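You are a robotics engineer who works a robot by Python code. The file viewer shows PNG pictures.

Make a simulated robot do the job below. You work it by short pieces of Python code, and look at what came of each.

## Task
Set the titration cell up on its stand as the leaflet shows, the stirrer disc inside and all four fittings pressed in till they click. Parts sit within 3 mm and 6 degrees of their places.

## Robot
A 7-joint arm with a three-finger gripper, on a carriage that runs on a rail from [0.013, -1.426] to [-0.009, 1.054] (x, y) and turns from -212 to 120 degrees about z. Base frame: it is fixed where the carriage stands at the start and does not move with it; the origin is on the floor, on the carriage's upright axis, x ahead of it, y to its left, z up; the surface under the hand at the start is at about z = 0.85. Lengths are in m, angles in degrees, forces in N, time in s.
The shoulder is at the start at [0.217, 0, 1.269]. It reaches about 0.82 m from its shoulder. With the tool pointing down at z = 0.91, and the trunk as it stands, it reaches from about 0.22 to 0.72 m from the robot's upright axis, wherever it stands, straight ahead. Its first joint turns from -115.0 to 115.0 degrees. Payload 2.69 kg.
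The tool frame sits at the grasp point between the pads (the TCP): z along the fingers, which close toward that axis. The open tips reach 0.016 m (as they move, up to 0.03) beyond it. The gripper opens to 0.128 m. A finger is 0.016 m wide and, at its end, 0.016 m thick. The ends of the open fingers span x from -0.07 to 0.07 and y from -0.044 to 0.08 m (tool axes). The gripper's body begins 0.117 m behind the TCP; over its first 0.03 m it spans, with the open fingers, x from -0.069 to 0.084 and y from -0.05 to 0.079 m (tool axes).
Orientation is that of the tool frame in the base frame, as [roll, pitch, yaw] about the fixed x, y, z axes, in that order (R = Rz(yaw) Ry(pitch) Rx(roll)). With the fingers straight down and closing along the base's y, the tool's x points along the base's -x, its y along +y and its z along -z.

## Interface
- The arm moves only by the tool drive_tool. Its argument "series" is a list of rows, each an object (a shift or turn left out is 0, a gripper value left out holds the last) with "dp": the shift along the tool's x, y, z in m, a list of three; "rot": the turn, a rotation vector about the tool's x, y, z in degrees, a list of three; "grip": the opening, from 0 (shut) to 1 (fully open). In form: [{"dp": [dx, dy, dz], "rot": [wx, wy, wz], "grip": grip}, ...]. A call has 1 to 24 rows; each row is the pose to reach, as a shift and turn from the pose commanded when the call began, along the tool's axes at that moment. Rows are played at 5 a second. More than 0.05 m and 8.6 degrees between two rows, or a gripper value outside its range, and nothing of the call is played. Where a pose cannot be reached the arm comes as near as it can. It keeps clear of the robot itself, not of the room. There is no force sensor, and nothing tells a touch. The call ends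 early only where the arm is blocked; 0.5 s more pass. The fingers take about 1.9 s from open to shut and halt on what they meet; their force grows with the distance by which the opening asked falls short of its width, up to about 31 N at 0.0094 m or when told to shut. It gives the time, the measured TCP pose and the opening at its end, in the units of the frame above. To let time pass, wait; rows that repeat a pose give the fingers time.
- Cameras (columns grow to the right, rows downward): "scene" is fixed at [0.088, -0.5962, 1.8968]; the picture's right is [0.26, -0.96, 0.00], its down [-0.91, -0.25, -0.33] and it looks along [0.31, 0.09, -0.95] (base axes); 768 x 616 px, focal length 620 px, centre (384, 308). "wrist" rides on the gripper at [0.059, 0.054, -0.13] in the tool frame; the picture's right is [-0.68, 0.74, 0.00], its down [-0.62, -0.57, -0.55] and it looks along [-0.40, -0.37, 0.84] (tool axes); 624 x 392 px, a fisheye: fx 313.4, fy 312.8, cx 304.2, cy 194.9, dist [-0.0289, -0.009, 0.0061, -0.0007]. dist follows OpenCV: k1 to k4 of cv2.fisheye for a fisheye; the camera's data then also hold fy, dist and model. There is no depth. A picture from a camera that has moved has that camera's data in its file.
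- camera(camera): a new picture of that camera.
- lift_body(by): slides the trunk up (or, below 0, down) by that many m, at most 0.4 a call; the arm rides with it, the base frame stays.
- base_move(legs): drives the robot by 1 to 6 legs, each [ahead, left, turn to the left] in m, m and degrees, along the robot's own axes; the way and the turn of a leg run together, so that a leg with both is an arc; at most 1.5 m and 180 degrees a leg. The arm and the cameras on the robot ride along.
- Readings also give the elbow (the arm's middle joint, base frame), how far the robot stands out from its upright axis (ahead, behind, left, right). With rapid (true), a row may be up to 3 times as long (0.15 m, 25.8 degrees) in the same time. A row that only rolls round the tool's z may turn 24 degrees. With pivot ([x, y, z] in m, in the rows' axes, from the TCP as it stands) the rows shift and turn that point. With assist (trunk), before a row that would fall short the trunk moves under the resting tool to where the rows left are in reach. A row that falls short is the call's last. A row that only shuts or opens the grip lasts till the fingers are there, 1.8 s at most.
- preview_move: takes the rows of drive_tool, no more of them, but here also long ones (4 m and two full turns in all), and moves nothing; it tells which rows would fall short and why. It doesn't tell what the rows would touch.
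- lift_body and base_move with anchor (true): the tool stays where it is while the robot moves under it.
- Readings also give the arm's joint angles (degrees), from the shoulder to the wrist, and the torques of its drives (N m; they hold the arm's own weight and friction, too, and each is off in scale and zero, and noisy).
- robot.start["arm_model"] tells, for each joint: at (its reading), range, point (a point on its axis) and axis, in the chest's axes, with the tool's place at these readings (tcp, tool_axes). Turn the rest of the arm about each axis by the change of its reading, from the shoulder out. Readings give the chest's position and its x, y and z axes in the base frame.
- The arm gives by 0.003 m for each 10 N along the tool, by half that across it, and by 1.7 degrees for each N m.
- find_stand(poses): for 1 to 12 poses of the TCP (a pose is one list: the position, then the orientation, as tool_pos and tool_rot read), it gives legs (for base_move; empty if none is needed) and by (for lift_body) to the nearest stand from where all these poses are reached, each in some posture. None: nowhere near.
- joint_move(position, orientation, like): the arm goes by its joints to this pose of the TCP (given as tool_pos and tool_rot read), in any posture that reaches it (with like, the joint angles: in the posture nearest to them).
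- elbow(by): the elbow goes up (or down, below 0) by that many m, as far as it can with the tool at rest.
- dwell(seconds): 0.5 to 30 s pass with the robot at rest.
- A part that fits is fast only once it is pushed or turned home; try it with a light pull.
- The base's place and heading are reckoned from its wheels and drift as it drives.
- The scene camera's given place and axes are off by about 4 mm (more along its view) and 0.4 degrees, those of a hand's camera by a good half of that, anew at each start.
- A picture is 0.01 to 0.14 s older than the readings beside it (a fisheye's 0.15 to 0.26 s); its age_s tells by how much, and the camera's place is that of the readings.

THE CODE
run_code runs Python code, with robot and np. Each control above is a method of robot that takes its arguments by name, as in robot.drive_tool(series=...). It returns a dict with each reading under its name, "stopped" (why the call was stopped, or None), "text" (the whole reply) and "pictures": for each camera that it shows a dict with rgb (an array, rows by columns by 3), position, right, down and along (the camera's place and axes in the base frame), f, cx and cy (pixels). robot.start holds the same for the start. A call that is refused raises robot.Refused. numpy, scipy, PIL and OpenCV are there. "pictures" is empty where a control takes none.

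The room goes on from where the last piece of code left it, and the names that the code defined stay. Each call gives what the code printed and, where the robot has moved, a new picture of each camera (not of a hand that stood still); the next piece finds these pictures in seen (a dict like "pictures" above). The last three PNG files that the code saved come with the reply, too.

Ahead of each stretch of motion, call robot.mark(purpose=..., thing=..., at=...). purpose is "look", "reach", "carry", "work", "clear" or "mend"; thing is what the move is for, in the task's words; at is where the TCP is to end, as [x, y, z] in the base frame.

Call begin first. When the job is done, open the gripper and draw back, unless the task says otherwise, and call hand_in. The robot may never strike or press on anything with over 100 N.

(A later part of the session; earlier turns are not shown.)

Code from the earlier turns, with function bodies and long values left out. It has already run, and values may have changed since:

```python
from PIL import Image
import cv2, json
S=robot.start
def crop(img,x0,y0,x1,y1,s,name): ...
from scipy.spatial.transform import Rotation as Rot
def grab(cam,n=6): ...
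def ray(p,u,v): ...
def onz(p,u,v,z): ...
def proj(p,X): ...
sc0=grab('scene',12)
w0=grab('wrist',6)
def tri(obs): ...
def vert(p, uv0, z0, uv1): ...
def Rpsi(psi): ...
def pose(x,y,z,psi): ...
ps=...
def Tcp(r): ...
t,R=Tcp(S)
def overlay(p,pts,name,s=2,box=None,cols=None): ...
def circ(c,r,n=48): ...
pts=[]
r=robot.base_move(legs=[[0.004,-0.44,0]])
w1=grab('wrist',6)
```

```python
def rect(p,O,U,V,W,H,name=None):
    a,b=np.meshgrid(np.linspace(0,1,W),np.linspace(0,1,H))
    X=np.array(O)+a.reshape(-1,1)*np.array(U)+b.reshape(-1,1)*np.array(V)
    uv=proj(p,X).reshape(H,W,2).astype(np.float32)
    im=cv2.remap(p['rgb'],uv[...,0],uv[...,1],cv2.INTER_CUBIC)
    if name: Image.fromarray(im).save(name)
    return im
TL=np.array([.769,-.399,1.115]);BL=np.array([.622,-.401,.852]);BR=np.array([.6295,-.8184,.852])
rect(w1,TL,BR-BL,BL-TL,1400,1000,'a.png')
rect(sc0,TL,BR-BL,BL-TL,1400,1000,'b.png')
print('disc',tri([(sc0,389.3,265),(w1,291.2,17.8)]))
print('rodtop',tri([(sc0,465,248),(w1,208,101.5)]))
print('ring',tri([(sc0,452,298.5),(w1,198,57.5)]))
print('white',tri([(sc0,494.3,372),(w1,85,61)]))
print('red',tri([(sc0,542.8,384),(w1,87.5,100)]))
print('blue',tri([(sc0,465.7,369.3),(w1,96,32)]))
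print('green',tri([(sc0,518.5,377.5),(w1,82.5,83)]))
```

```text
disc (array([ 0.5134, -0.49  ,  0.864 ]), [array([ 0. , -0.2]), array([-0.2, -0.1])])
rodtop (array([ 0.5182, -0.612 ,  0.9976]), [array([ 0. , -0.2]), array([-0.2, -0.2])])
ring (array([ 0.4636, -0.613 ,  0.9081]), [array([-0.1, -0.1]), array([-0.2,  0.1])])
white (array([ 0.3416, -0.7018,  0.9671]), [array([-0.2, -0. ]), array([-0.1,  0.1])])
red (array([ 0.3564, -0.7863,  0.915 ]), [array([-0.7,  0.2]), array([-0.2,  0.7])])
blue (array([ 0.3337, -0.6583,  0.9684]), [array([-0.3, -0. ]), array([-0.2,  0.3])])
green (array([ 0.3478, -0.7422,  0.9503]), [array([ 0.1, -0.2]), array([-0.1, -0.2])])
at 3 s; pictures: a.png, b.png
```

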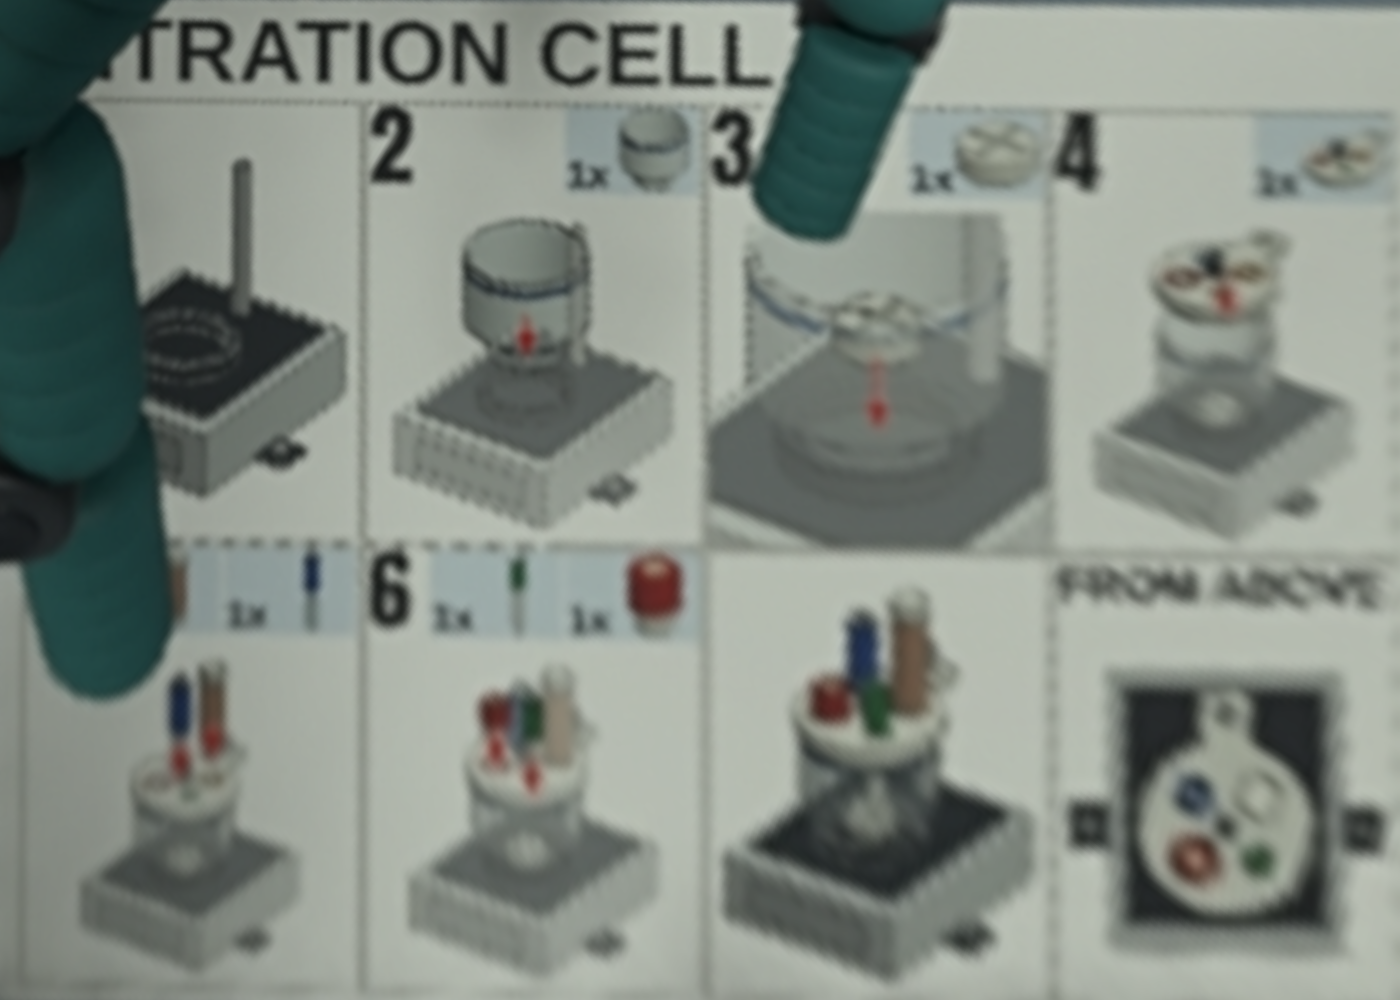

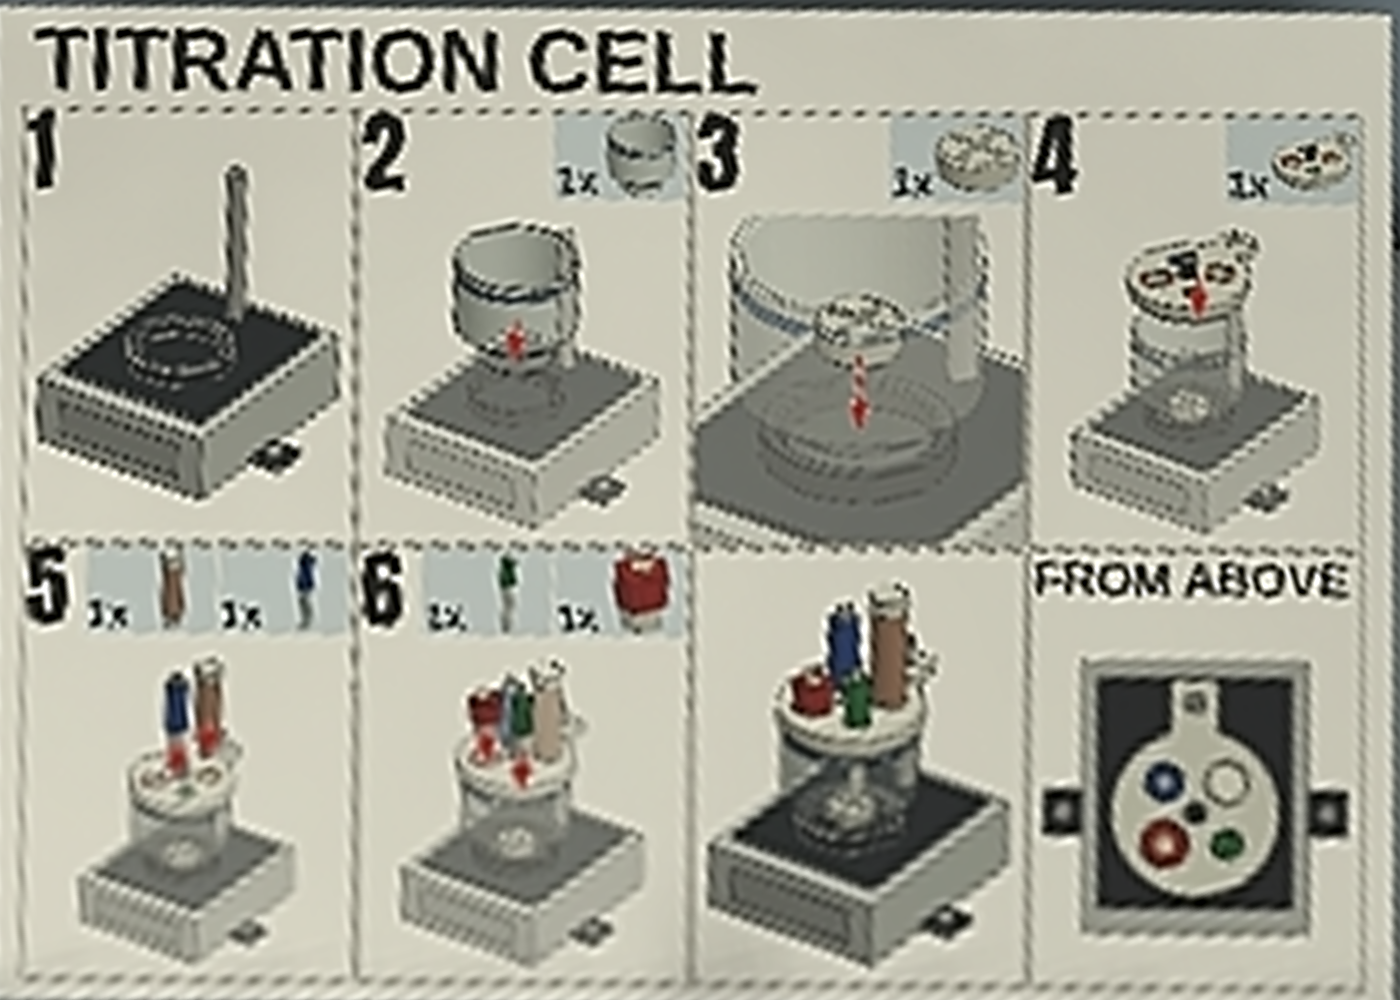

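```python
CMD=dict(t=np.array(r['tool_pos']),R=Rpsi(0.1),g=1.0)
LOG=[]
def mkrows(wps,v=0.2,w=38,ease=True,rc=0.03):
    """wps: list of (pos,R or psi,grip). smooth path with rounded corners"""
    P=[CMD['t']];Rs=[CMD['R']];G=[CMD['g']]
    for p,ps,g in wps:
        P.append(np.array(p,float)); Rs.append(Rs[-1] if ps is None else (ps if isinstance(ps,Rot) else Rpsi(ps))); G.append(G[-1] if g is None else g)
    T=[0]
    for i in range(1,len(P)):
        T.append(T[-1]+max(np.linalg.norm(P[i]-P[i-1])/v,np.degrees((Rs[i-1].inv()*Rs[i]).magnitude())/w,abs(G[i]-G[i-1])*1.9,1e-3))
    T=np.array(T);P=np.array(P)
    def at(s):
        s=np.clip(s,0,T[-1]); i=min(np.searchsorted(T,s,side='right'),len(T)-1); f=(s-T[i-1])/(T[i]-T[i-1])
        return P[i-1]+f*(P[i]-P[i-1]),Rs[i-1]*Rot.from_rotvec(f*(Rs[i-1].inv()*Rs[i]).as_rotvec()),G[i-1]+f*(G[i]-G[i-1])
    ta=min(0.4,T[-1]) if ease else 0
    n=max(1,int(np.ceil((T[-1]+ta)/0.2-1e-6))); D=n*0.2
    def prof(t):
        if ta==0: return t/D*T[-1]
        a=min(ta,D/2); vv=T[-1]/(D-a)
        if t<a: return vv*t*t/(2*a)
        if t>D-a: return T[-1]-vv*(D-t)**2/(2*a)
        return vv*(t-a/2)
    out=[]
    for k in range(1,n+1):
        s=prof(k*0.2); p,R_,g=at(s)
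        h=min(rc/v,s,T[-1]-s)
        if h>0 and len(P)>2: p=np.mean([at(s+d)[0] for d in np.linspace(-h,h,9)],0)
        out.append((p,R_,g))
    return out
def torows(path):
    Ri=CMD['R'].inv()
    return [dict(dp=[float(a) for a in Ri.apply(p-CMD['t'])],rot=[float(a) for a in (Ri*R_).as_rotvec(degrees=True)],grip=float(np.clip(g,0,1))) for p,R_,g in path]
def play(path,quiet=False):
    global r
    for i in range(0,len(path),24):
        ch=path[i:i+24]
        r=robot.drive_tool(series=torows(ch))
        CMD.update(t=ch[-1][0].copy(),R=ch[-1][1],g=ch[-1][2])
        t,R=Tcp(r); LOG.append((CMD['t'].copy(),CMD['R'],t,R,r['opening'],r['joint angles'],r['joint torques']))
        if r['stopped']: print('STOPPED',r['stopped'],r['text']); return r
    if not quiet: status()
    return r
def status():
    t,R=Tcp(r)
    print('t',r['clock'],'cmd',CMD['t'],'meas-cmd mm',np.round((t-CMD['t'])*1000,1),'rot err',np.round((R*CMD['R'].inv()).as_rotvec(degrees=True),2),'open',r['opening'],'q',r['joint angles'],'tq',r['joint torques'],'chest',r['chest position'])
def go(wps,**k): return play(mkrows(wps,**k))
def prev(wps,**k):
    path=mkrows(wps,**k); 
    if len(path)>24: path=[path[int(round(i))] for i in np.linspace(0,len(path)-1,24)]
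    print(robot.preview_move(series=torows(path))['text'])
VIEWS={}
def look(name,n=6):
    p=grab('wrist',n); p['cmd']=(CMD['t'].copy(),CMD['R']); p['meas']=Tcp(r); p['open']=r['opening']; VIEWS[name]=p; return p
w1['cmd']=(CMD['t'].copy(),CMD['R']); w1['meas']=Tcp(r); w1['open']=0.128; VIEWS['w1']=w1
wp=[([0.443,-0.383,0.985],-30,0.88)]
prev(wp)
robot.mark(purpose="reach",thing="titration vessel",at=[0.443,-0.383,0.90])
go(wp)
print(r['text'])
w2=look('w2')
crop(w2['rgb'],0,0,624,392,2.4,'a.png')
```

```text
every row is in reach
t 5.6 cmd [ 0.443 -0.383  0.985] meas-cmd mm [ 1.   1.4 -1. ] rot err [-0.15 -0.26 -0.  ] open 0.1137 q [-29.7, 36.8, 36.8, 140.9, -0.9, 2.5, 22.8] tq [-0.22, -0.51, -10.28, -0.76, 0.1, 0.15, -0.06] chest [0.0045, -0.4309, 1.2866]
clock: 5.6
tool_pos: [0.444, -0.3816, 0.984]
tool_rot: [180.0, 0.3, 150.0]
opening: 0.1137
joint angles: [-29.7, 36.8, 36.8, 140.9, -0.9, 2.5, 22.8]
joint torques: [-0.22, -0.51, -10.28, -0.76, 0.1, 0.15, -0.06]
elbow: [0.3976, -0.3764, 1.495]
joints allow a turn about the tool's z of: [160.0, -360.0]
trunk travel left (down, up): [-0.906, 0.084]
robot x, y, heading: [0.0047, -0.4322, 0.2]
stands out: [0.511, 0.219, 1.696, 1.206]
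chest position: [0.0045, -0.4309, 1.2866]
chest axes: [[1.0, 0.0029, -0.0002], [-0.0029, 1.0, 0.0001], [0.0002, -0.0001, 1.0]]
at 6 s; pictures: scene, wrist, a.png
```

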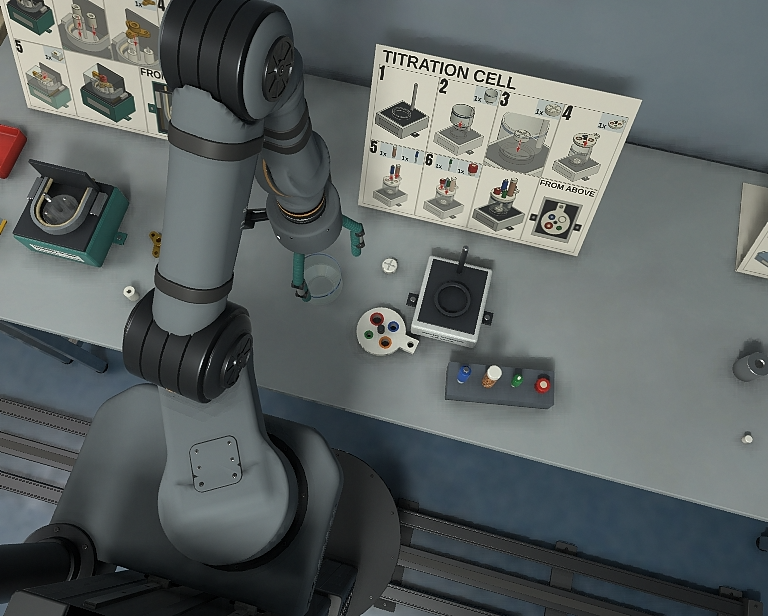

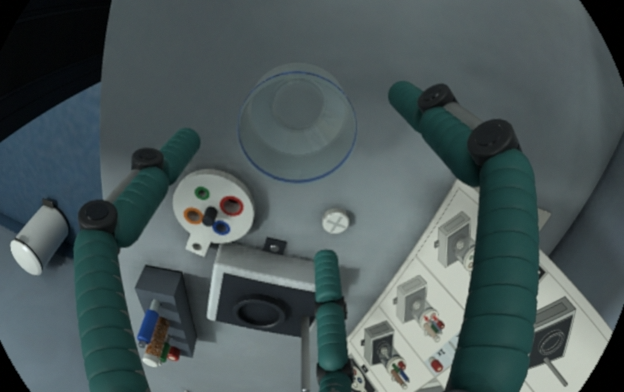

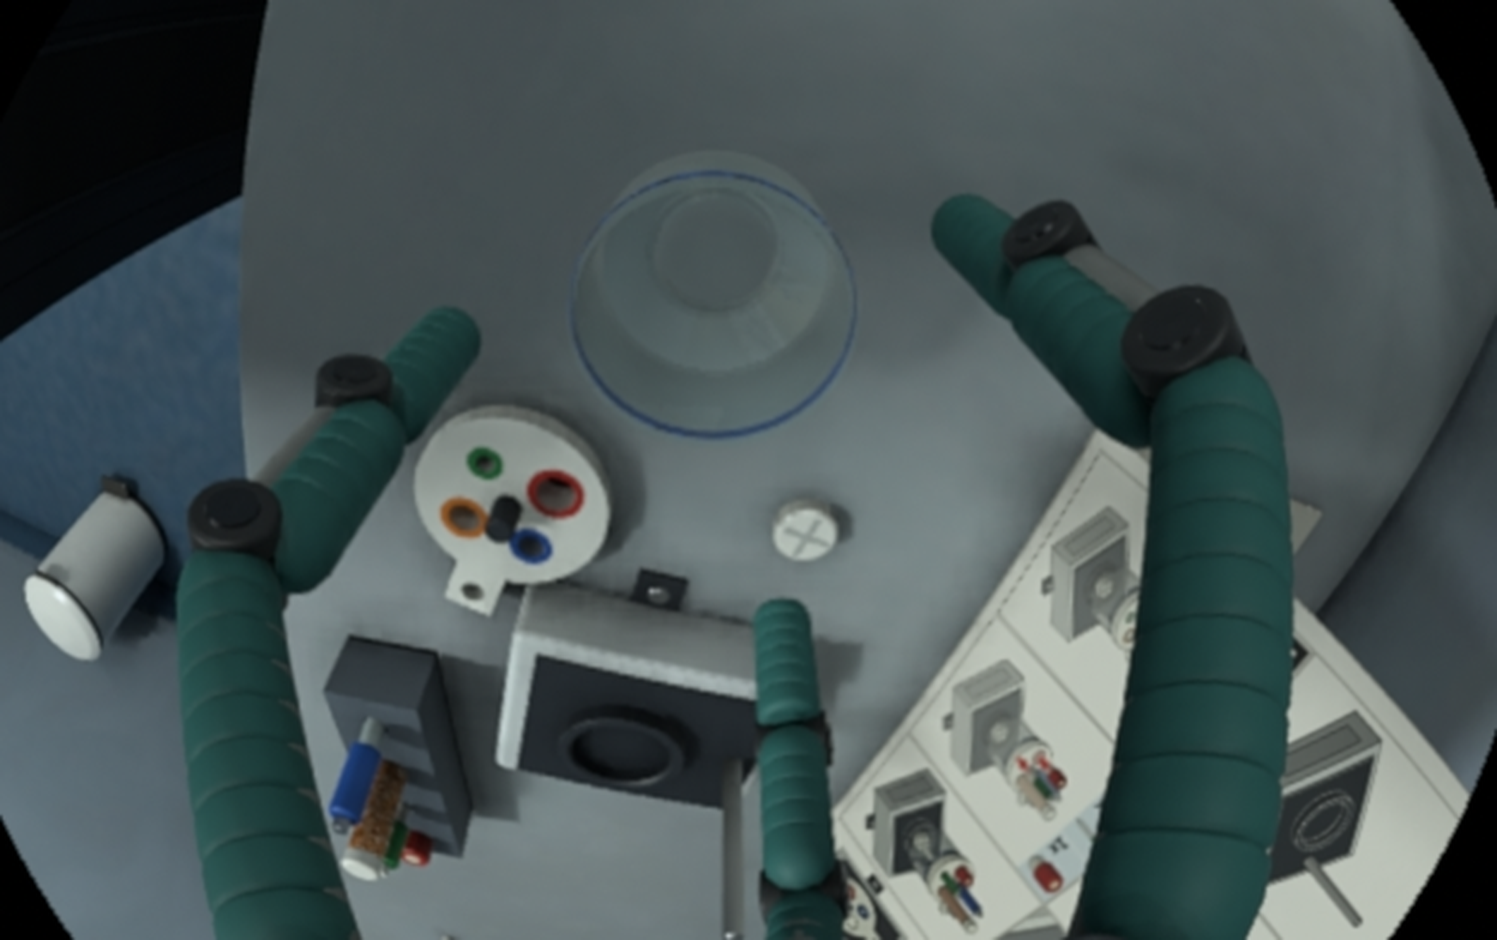

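```python
from scipy.optimize import least_squares
from scipy.ndimage import map_coordinates, gaussian_filter
def chan(p,kind):
    a=p['rgb'].astype(float); R_,G_,B_=a[...,0],a[...,1],a[...,2]
    return {'gray':a.mean(2),'blue':B_-(R_+G_)/2,'red':R_-(G_+B_)/2,'green':G_-(R_+B_)/2,'orange':R_-B_,'min':a.min(2),'R':R_,'G':G_,'B':B_}[kind]
def edges(p,c,rad,kind,mode,win=4,n=48,arc=None,thr=0):
    """mode: +1 rising outward, -1 falling outward, 0 ridge"""
    I=chan(p,kind); out=[]
    an=np.linspace(0,360,n,endpoint=False)
    if arc is not None: an=np.array([a for a in an if any((a-lo)%360<=(hi-lo) for lo,hi in arc)])
    for a in np.radians(an):
        f=lambda a,rr: proj(p,np.array(c)+rr*np.array([np.cos(a),np.sin(a),0]))[0]
        q=f(a,rad); tg=f(a+.01,rad)-f(a-.01,rad); nn=np.array([tg[1],-tg[0]])/np.linalg.norm(tg)
        if nn@(f(a,rad*1.05)-q)<0: nn=-nn
        s=np.arange(-win-1,win+1.01,0.1); xy=q+s[:,None]*nn
        if xy[:,0].min()<1 or xy[:,1].min()<1 or xy[:,0].max()>I.shape[1]-2 or xy[:,1].max()>I.shape[0]-2: continue
        tt=tg/np.linalg.norm(tg)
        v=np.mean([map_coordinates(I,[xy[:,1]+k*tt[1],xy[:,0]+k*tt[0]],order=1) for k in(-.5,0,.5)],0); v=gaussian_filter(v,5)
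        g=v-np.median(v) if mode==0 else mode*np.gradient(v,0.1)
        i=10+np.argmax(g[10:-10])
        if g[i]>thr and 10<i<len(s)-11: out.append(q+s[i]*nn)
    return np.array(out)
def rays(p,uv):
    uv=np.atleast_2d(uv)
    if p.get('model')=='fisheye':
        xd=(uv[:,0]-p['cx'])/p['f']; yd=(uv[:,1]-p['cy'])/p['fy']; td=np.hypot(xd,yd); t=td.copy(); k=p['dist']
        for _ in range(15): t=td/(1+k[0]*t**2+k[1]*t**4+k[2]*t**6+k[3]*t**8)
        s=np.sin(t)/np.maximum(td,1e-9); d=np.c_[xd*s,yd*s,np.cos(t)]
    else:
        d=np.c_[(uv[:,0]-p['cx'])/p['f'],(uv[:,1]-p['cy'])/p['f'],np.ones(len(uv))]; d/=np.linalg.norm(d,axis=1)[:,None]
    return d@np.array([p['right'],p['down'],p['along']])
def onzs(p,uv,z):
    d=rays(p,uv); o=np.array(p['position']); return o+d*((z-o[2])/d[:,2])[:,None]
def cres(p,uv,c,rad):
    X=onzs(p,uv,c[2]); dist=np.linalg.norm(np.array(c)-p['position'])
    return (np.hypot(X[:,0]-c[0],X[:,1]-c[1])-rad)/dist*p['f']
def fitc(obs,c,rad,fixz=None,fixr=None):
    def un(x): return [x[0],x[1],x[2] if fixz is None else fixz],(x[3] if fixr is None else fixr)
    s=least_squares(lambda x:np.concatenate([cres(p,uv,*un(x)) for p,uv in obs]),list(c)+[rad],loss='soft_l1',f_scale=0.4,x_scale=0.001)
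    c,rad=un(s.x); return np.array(c),rad,np.std(s.fun)
c=[.443,-.383,.9125];rad=.041
for it in range(2):
    e2=edges(w2,c,rad,'blue',0,win=9 if it==0 else 4,thr=4); es=edges(sc0,c,rad,'blue',0,win=4,thr=4)
    c,rad,sd=fitc([(w2,e2),(sc0,es)],c,rad); print(c,rad,sd,len(e2),len(es))
print('disc',tri([(w1,291.2,17.8),(w2,335.2,221.5)]))
print('ring',tri([(w1,198,57.5),(w2,259,313)]))
print('rodtop',tri([(w1,208,101.5),(w2,304.5,390)]))
print('screw',tri([(w1,237.5,20),(w2,274,247.5)]),tri([(sc0,412.3,298.7),(w2,274,247.5)]))
overlay(w2,[circ(c,rad),circ([.4636,-.613,.908],.03)],'a.png',3,(130,40,400,392))
crop(w1['rgb'],130,0,320,130,7,'b.png')
```

```text
[ 0.4387 -0.3808  0.9179] 0.040067277335989374 0.841288317781692 45 44
[ 0.4387 -0.3807  0.9179] 0.040060101373781014 0.877513324487384 44 44
disc (array([ 0.5134, -0.4902,  0.8556]), [array([-0.1, -0.1]), array([0.2, 0.1])])
ring (array([ 0.4625, -0.6151,  0.9008]), [array([-0.1, -0.2]), array([0.3, 0.1])])
rodtop (array([ 0.5181, -0.6136,  0.994 ]), [array([-0.2, -0.2]), array([0.4, 0. ])])
screw (array([ 0.4607, -0.547 ,  0.8548]), [array([ 0.1, -0.1]), array([-0.1,  0.1])]) (array([ 0.4621, -0.5455,  0.8572]), [array([-0.4,  0.8]), array([1.2, 0.9])])
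at 6 s; pictures: a.png, b.png
```

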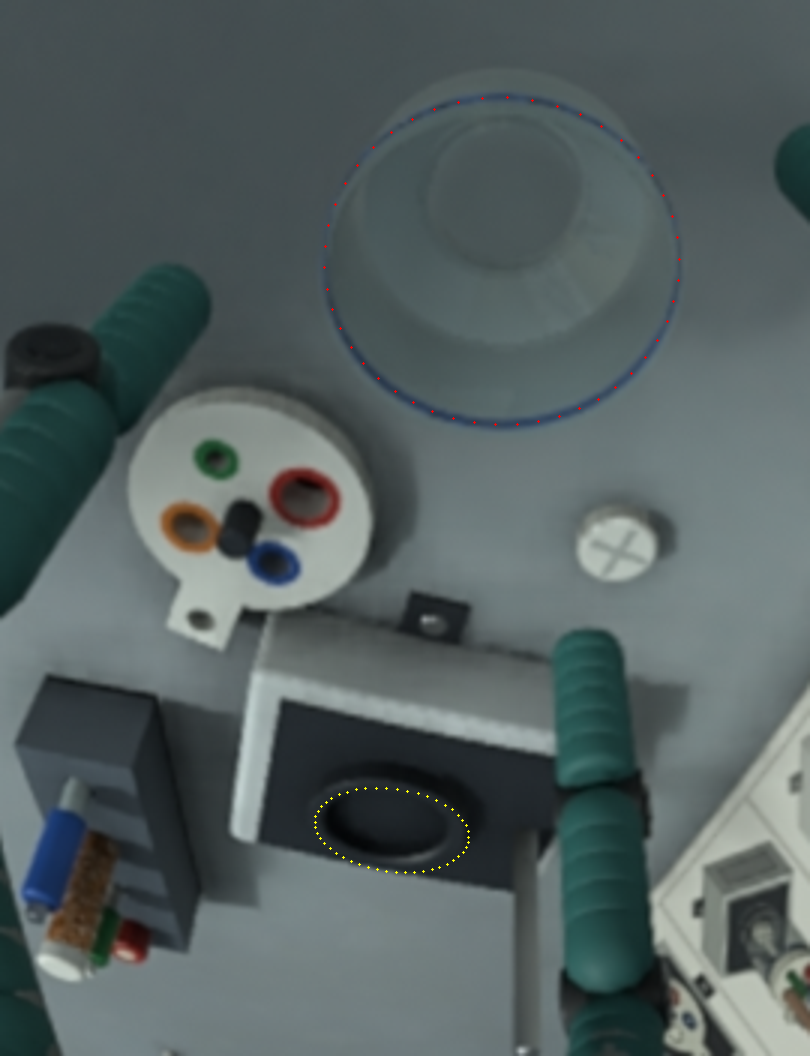

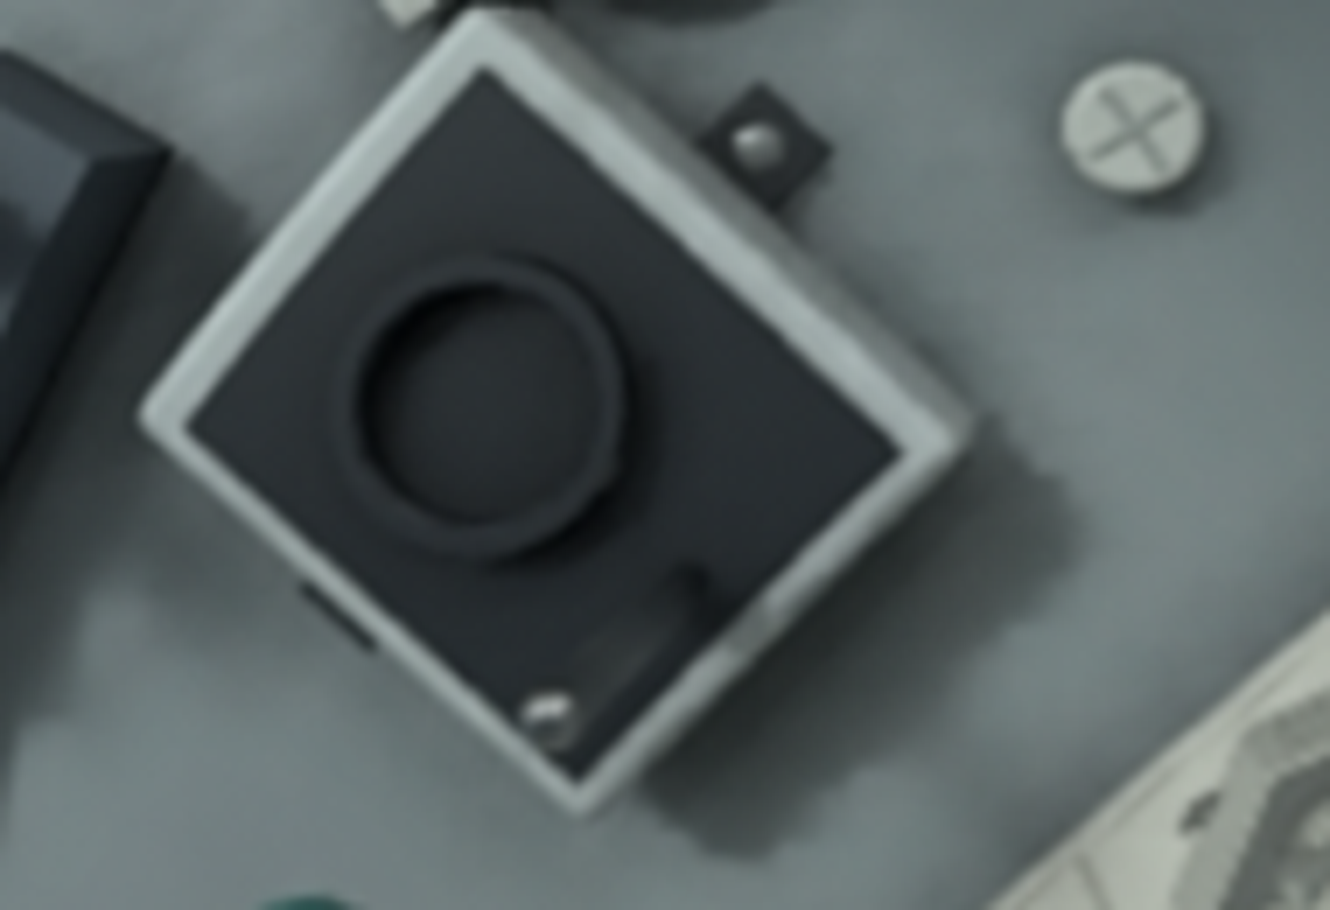

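```python
go([([0.438,-0.3815,0.908],-30,0.78)],v=0.12)
w3=look('w3')
c3,r3,sd=fitc([(w2,e2),(w3,edges(w3,c,rad,'blue',0,win=9,thr=4))],c,rad); print(c3,r3,sd)
crop(w3['rgb'],0,0,624,392,2.4,'a.png')
```

```text
t 7.2 cmd [ 0.438  -0.3815  0.908 ] meas-cmd mm [ 0.6  0.1 -1.5] rot err [-0.04  0.14  0.  ] open 0.1004 q [-31.7, 39.8, 55.2, 136.4, 3.3, -13.2, 25.4] tq [-0.4, 0.52, -11.69, 1.1, -0.1, -0.09, -0.06] chest [0.0043, -0.4308, 1.2866]
[ 0.4384 -0.3828  0.9132] 0.040908388140199245 0.5160013404752473
at 7 s; pictures: scene, wrist, a.png
```

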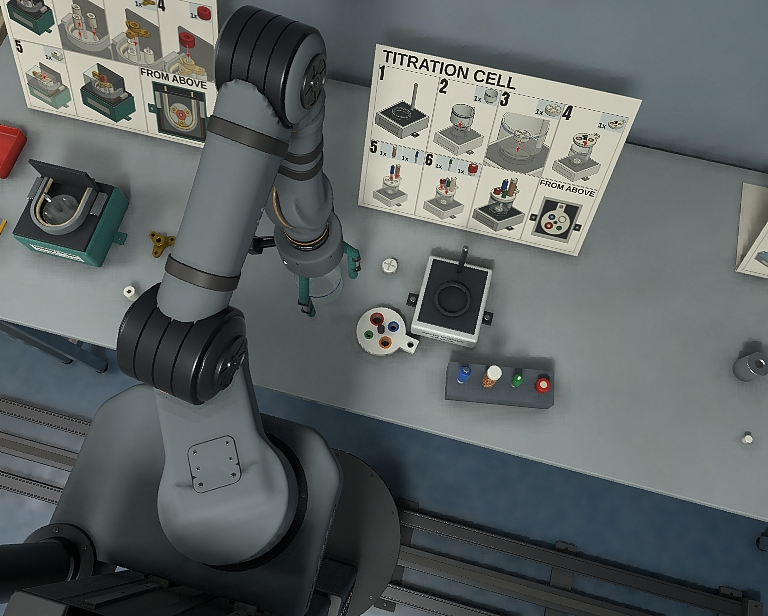

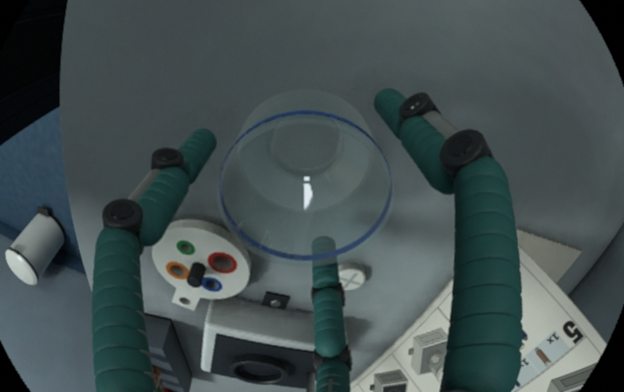

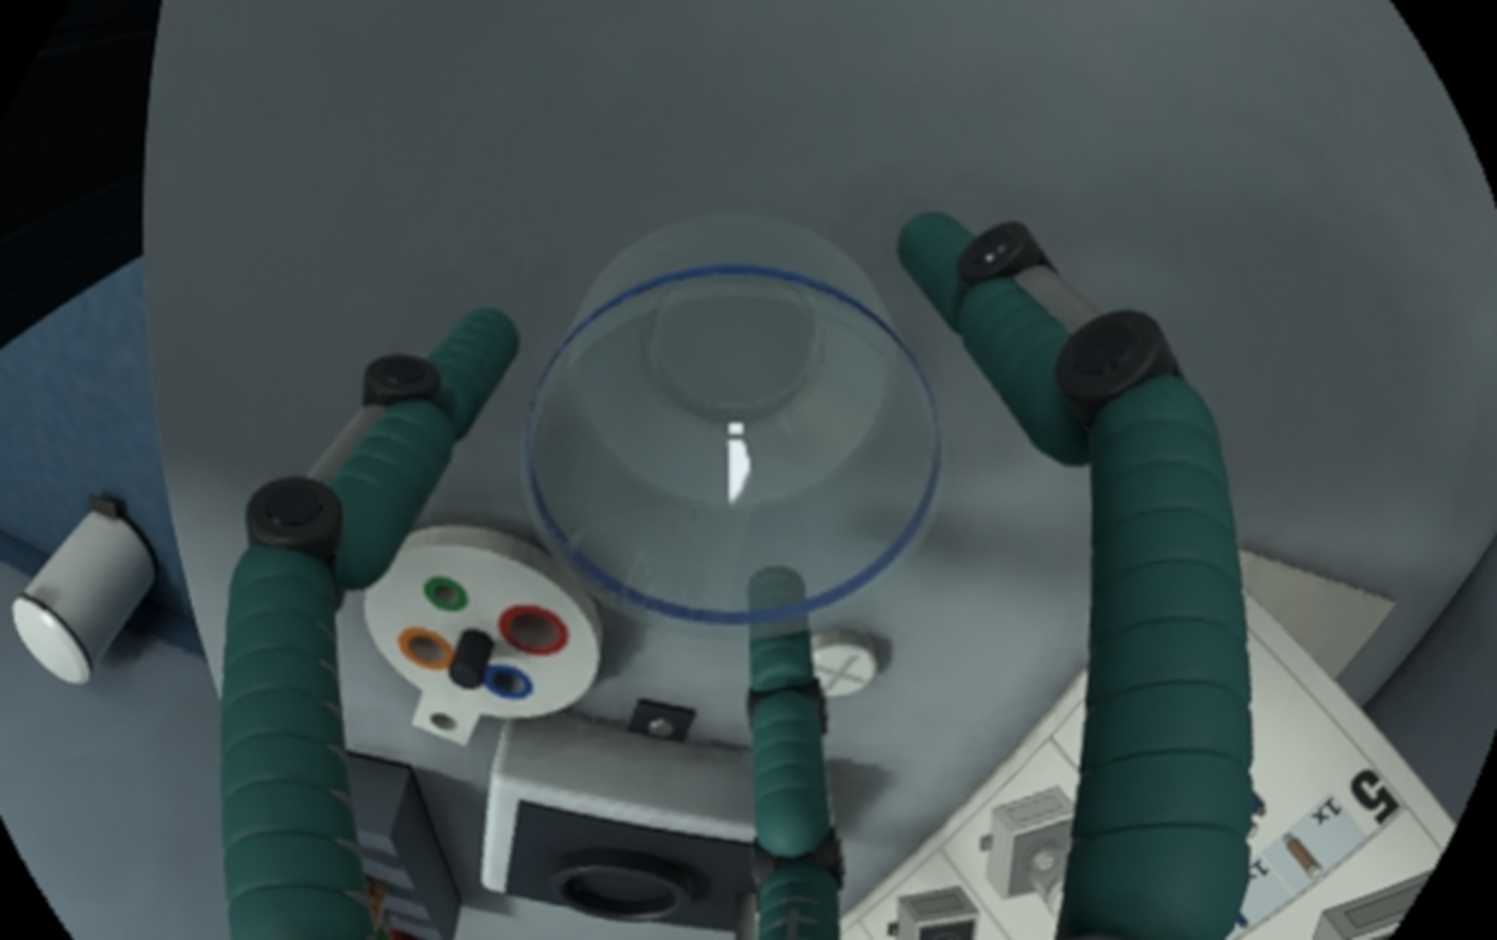

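```python
def grip(g,hold=1):
    return play([(CMD['t'].copy(),CMD['R'],g)]*hold)
grip(0.575,1)
w4=look('w4')
e3=edges(w3,c3,r3,'blue',0,win=6,thr=4); e4=edges(w4,c3,r3,'blue',0,win=6,thr=4)
for p,e in((w3,e3),(w4,e4)):
    cc,rr,sd=fitc([(p,e)],c3,r3,fixr=r3); t,R=p['meas']; print(cc,sd,R.inv().apply(cc-t))
crop(w4['rgb'],100,0,524,392,3,'a.png')
```

```text
t 8.1 cmd [ 0.438  -0.3815  0.908 ] meas-cmd mm [ 0.4  0.2 -1.2] rot err [-0.04  0.14  0.  ] open 0.0792 q [-31.7, 39.8, 55.1, 136.4, 3.4, -13.2, 25.4] tq [-0.29, -0.04, -11.24, 0.62, 0.03, 0.0, -0.06] chest [0.0042, -0.4307, 1.2866]
[ 0.4383 -0.3829  0.9132] 0.205727898801913 [-0.0005 -0.0014 -0.0067]
[ 0.4384 -0.3852  0.9152] 0.26346540802694884 [-0.002  -0.0034 -0.0084]
at 8 s; pictures: scene, wrist, a.png
```

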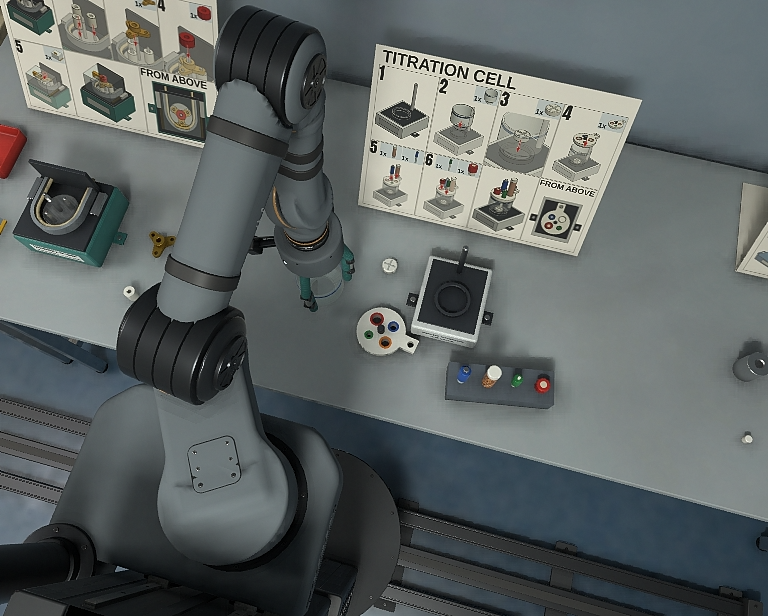

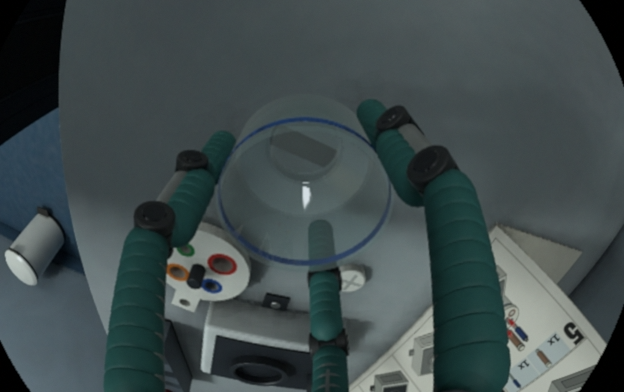

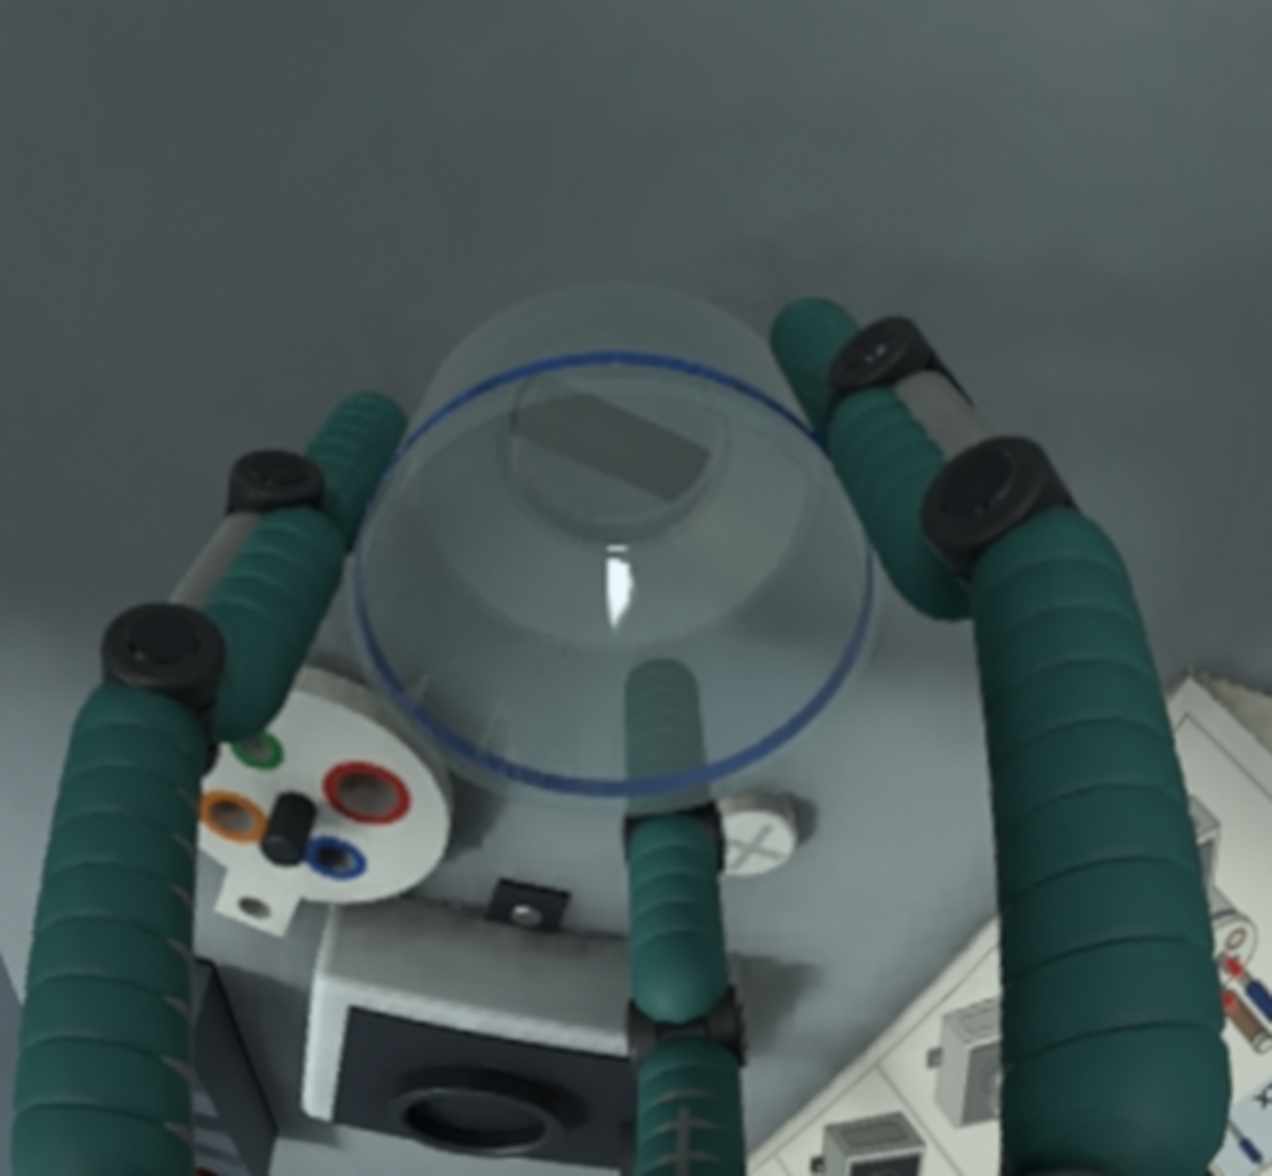

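```python
robot.mark(purpose="carry",thing="titration vessel",at=[0.4625,-0.614,0.948])
go([([0.438,-0.385,0.99],None,None),([0.458,-0.595,0.995],None,None),([0.4615,-0.614,0.978],None,None)],v=0.16)
w5=look('w5',10)
crop(w5['rgb'],130,0,480,330,4,'a.png')
```

```text
t 10.8 cmd [ 0.4615 -0.614   0.978 ] meas-cmd mm [-0.3  0.4 -0.2] rot err [ 0.15  0.26 -0.  ] open 0.0739 q [-6.1, 45.6, 43.2, 121.9, -4.5, 17.6, -13.8] tq [-0.99, 0.08, -12.21, -1.16, -0.04, -0.02, 0.03] chest [0.0032, -0.4312, 1.2888]
at 11 s; pictures: scene, wrist, a.png
```

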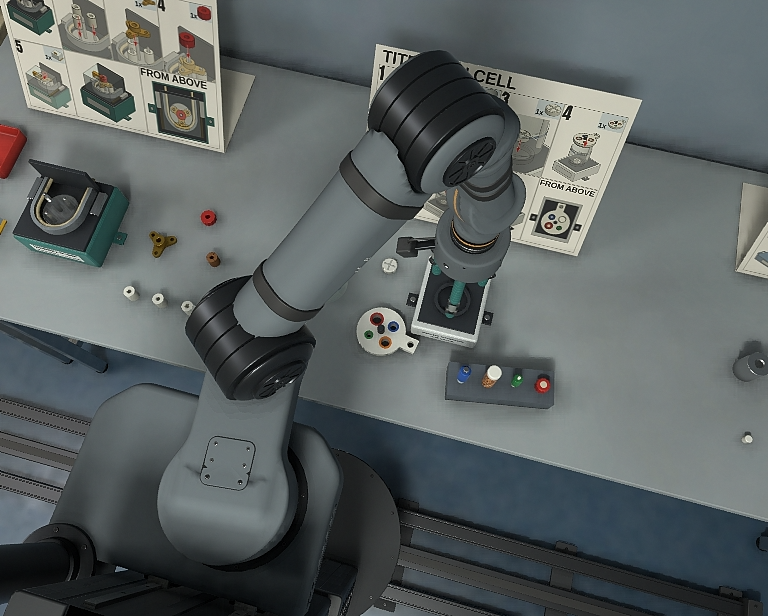

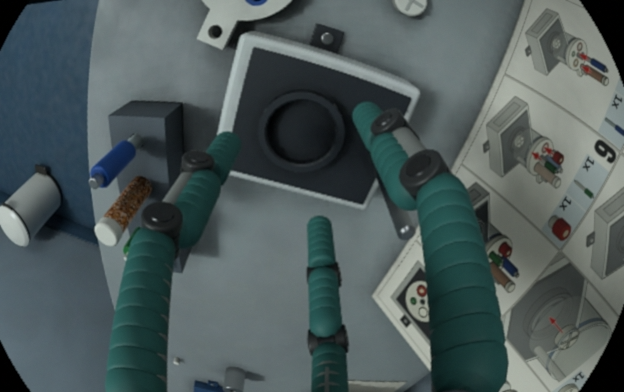

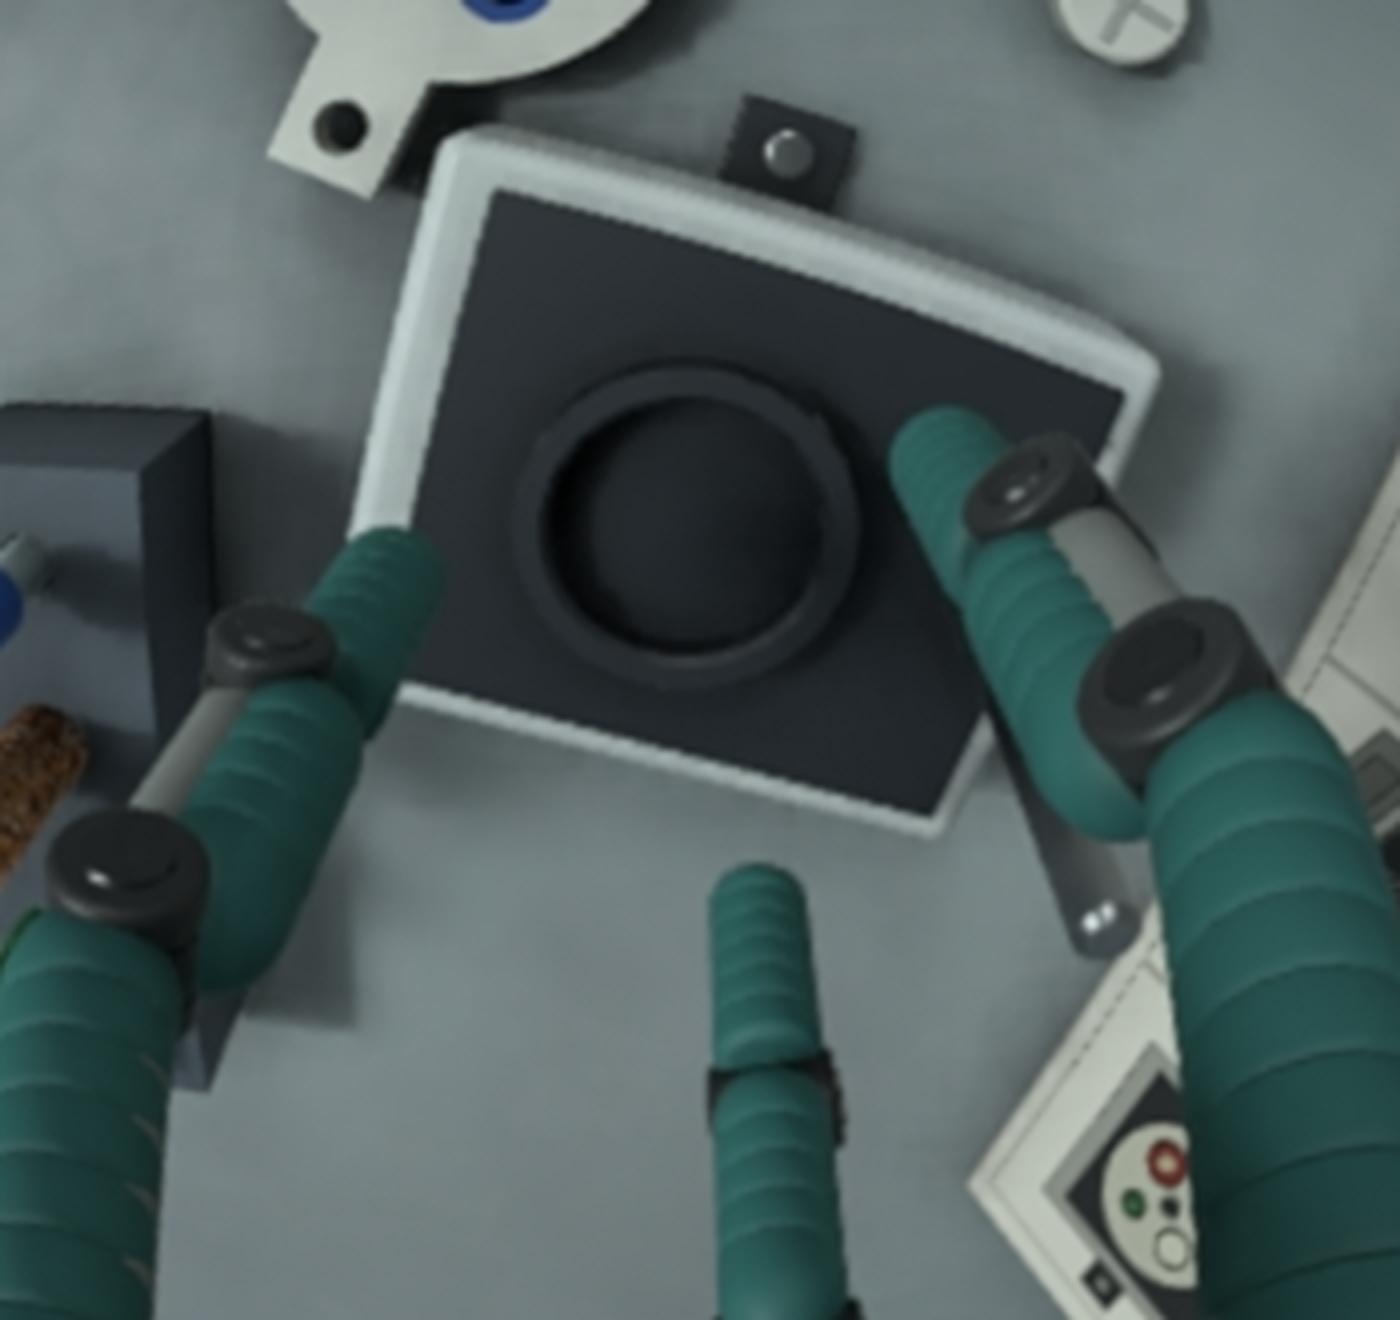

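```python
sc2=grab('scene',10)
crop(sc2['rgb'],270,190,450,370,6,'a.png')
crop(w5['rgb'],0,0,624,392,2.4,'b.png')
```

```text
at 11 s; pictures: a.png, b.png
```

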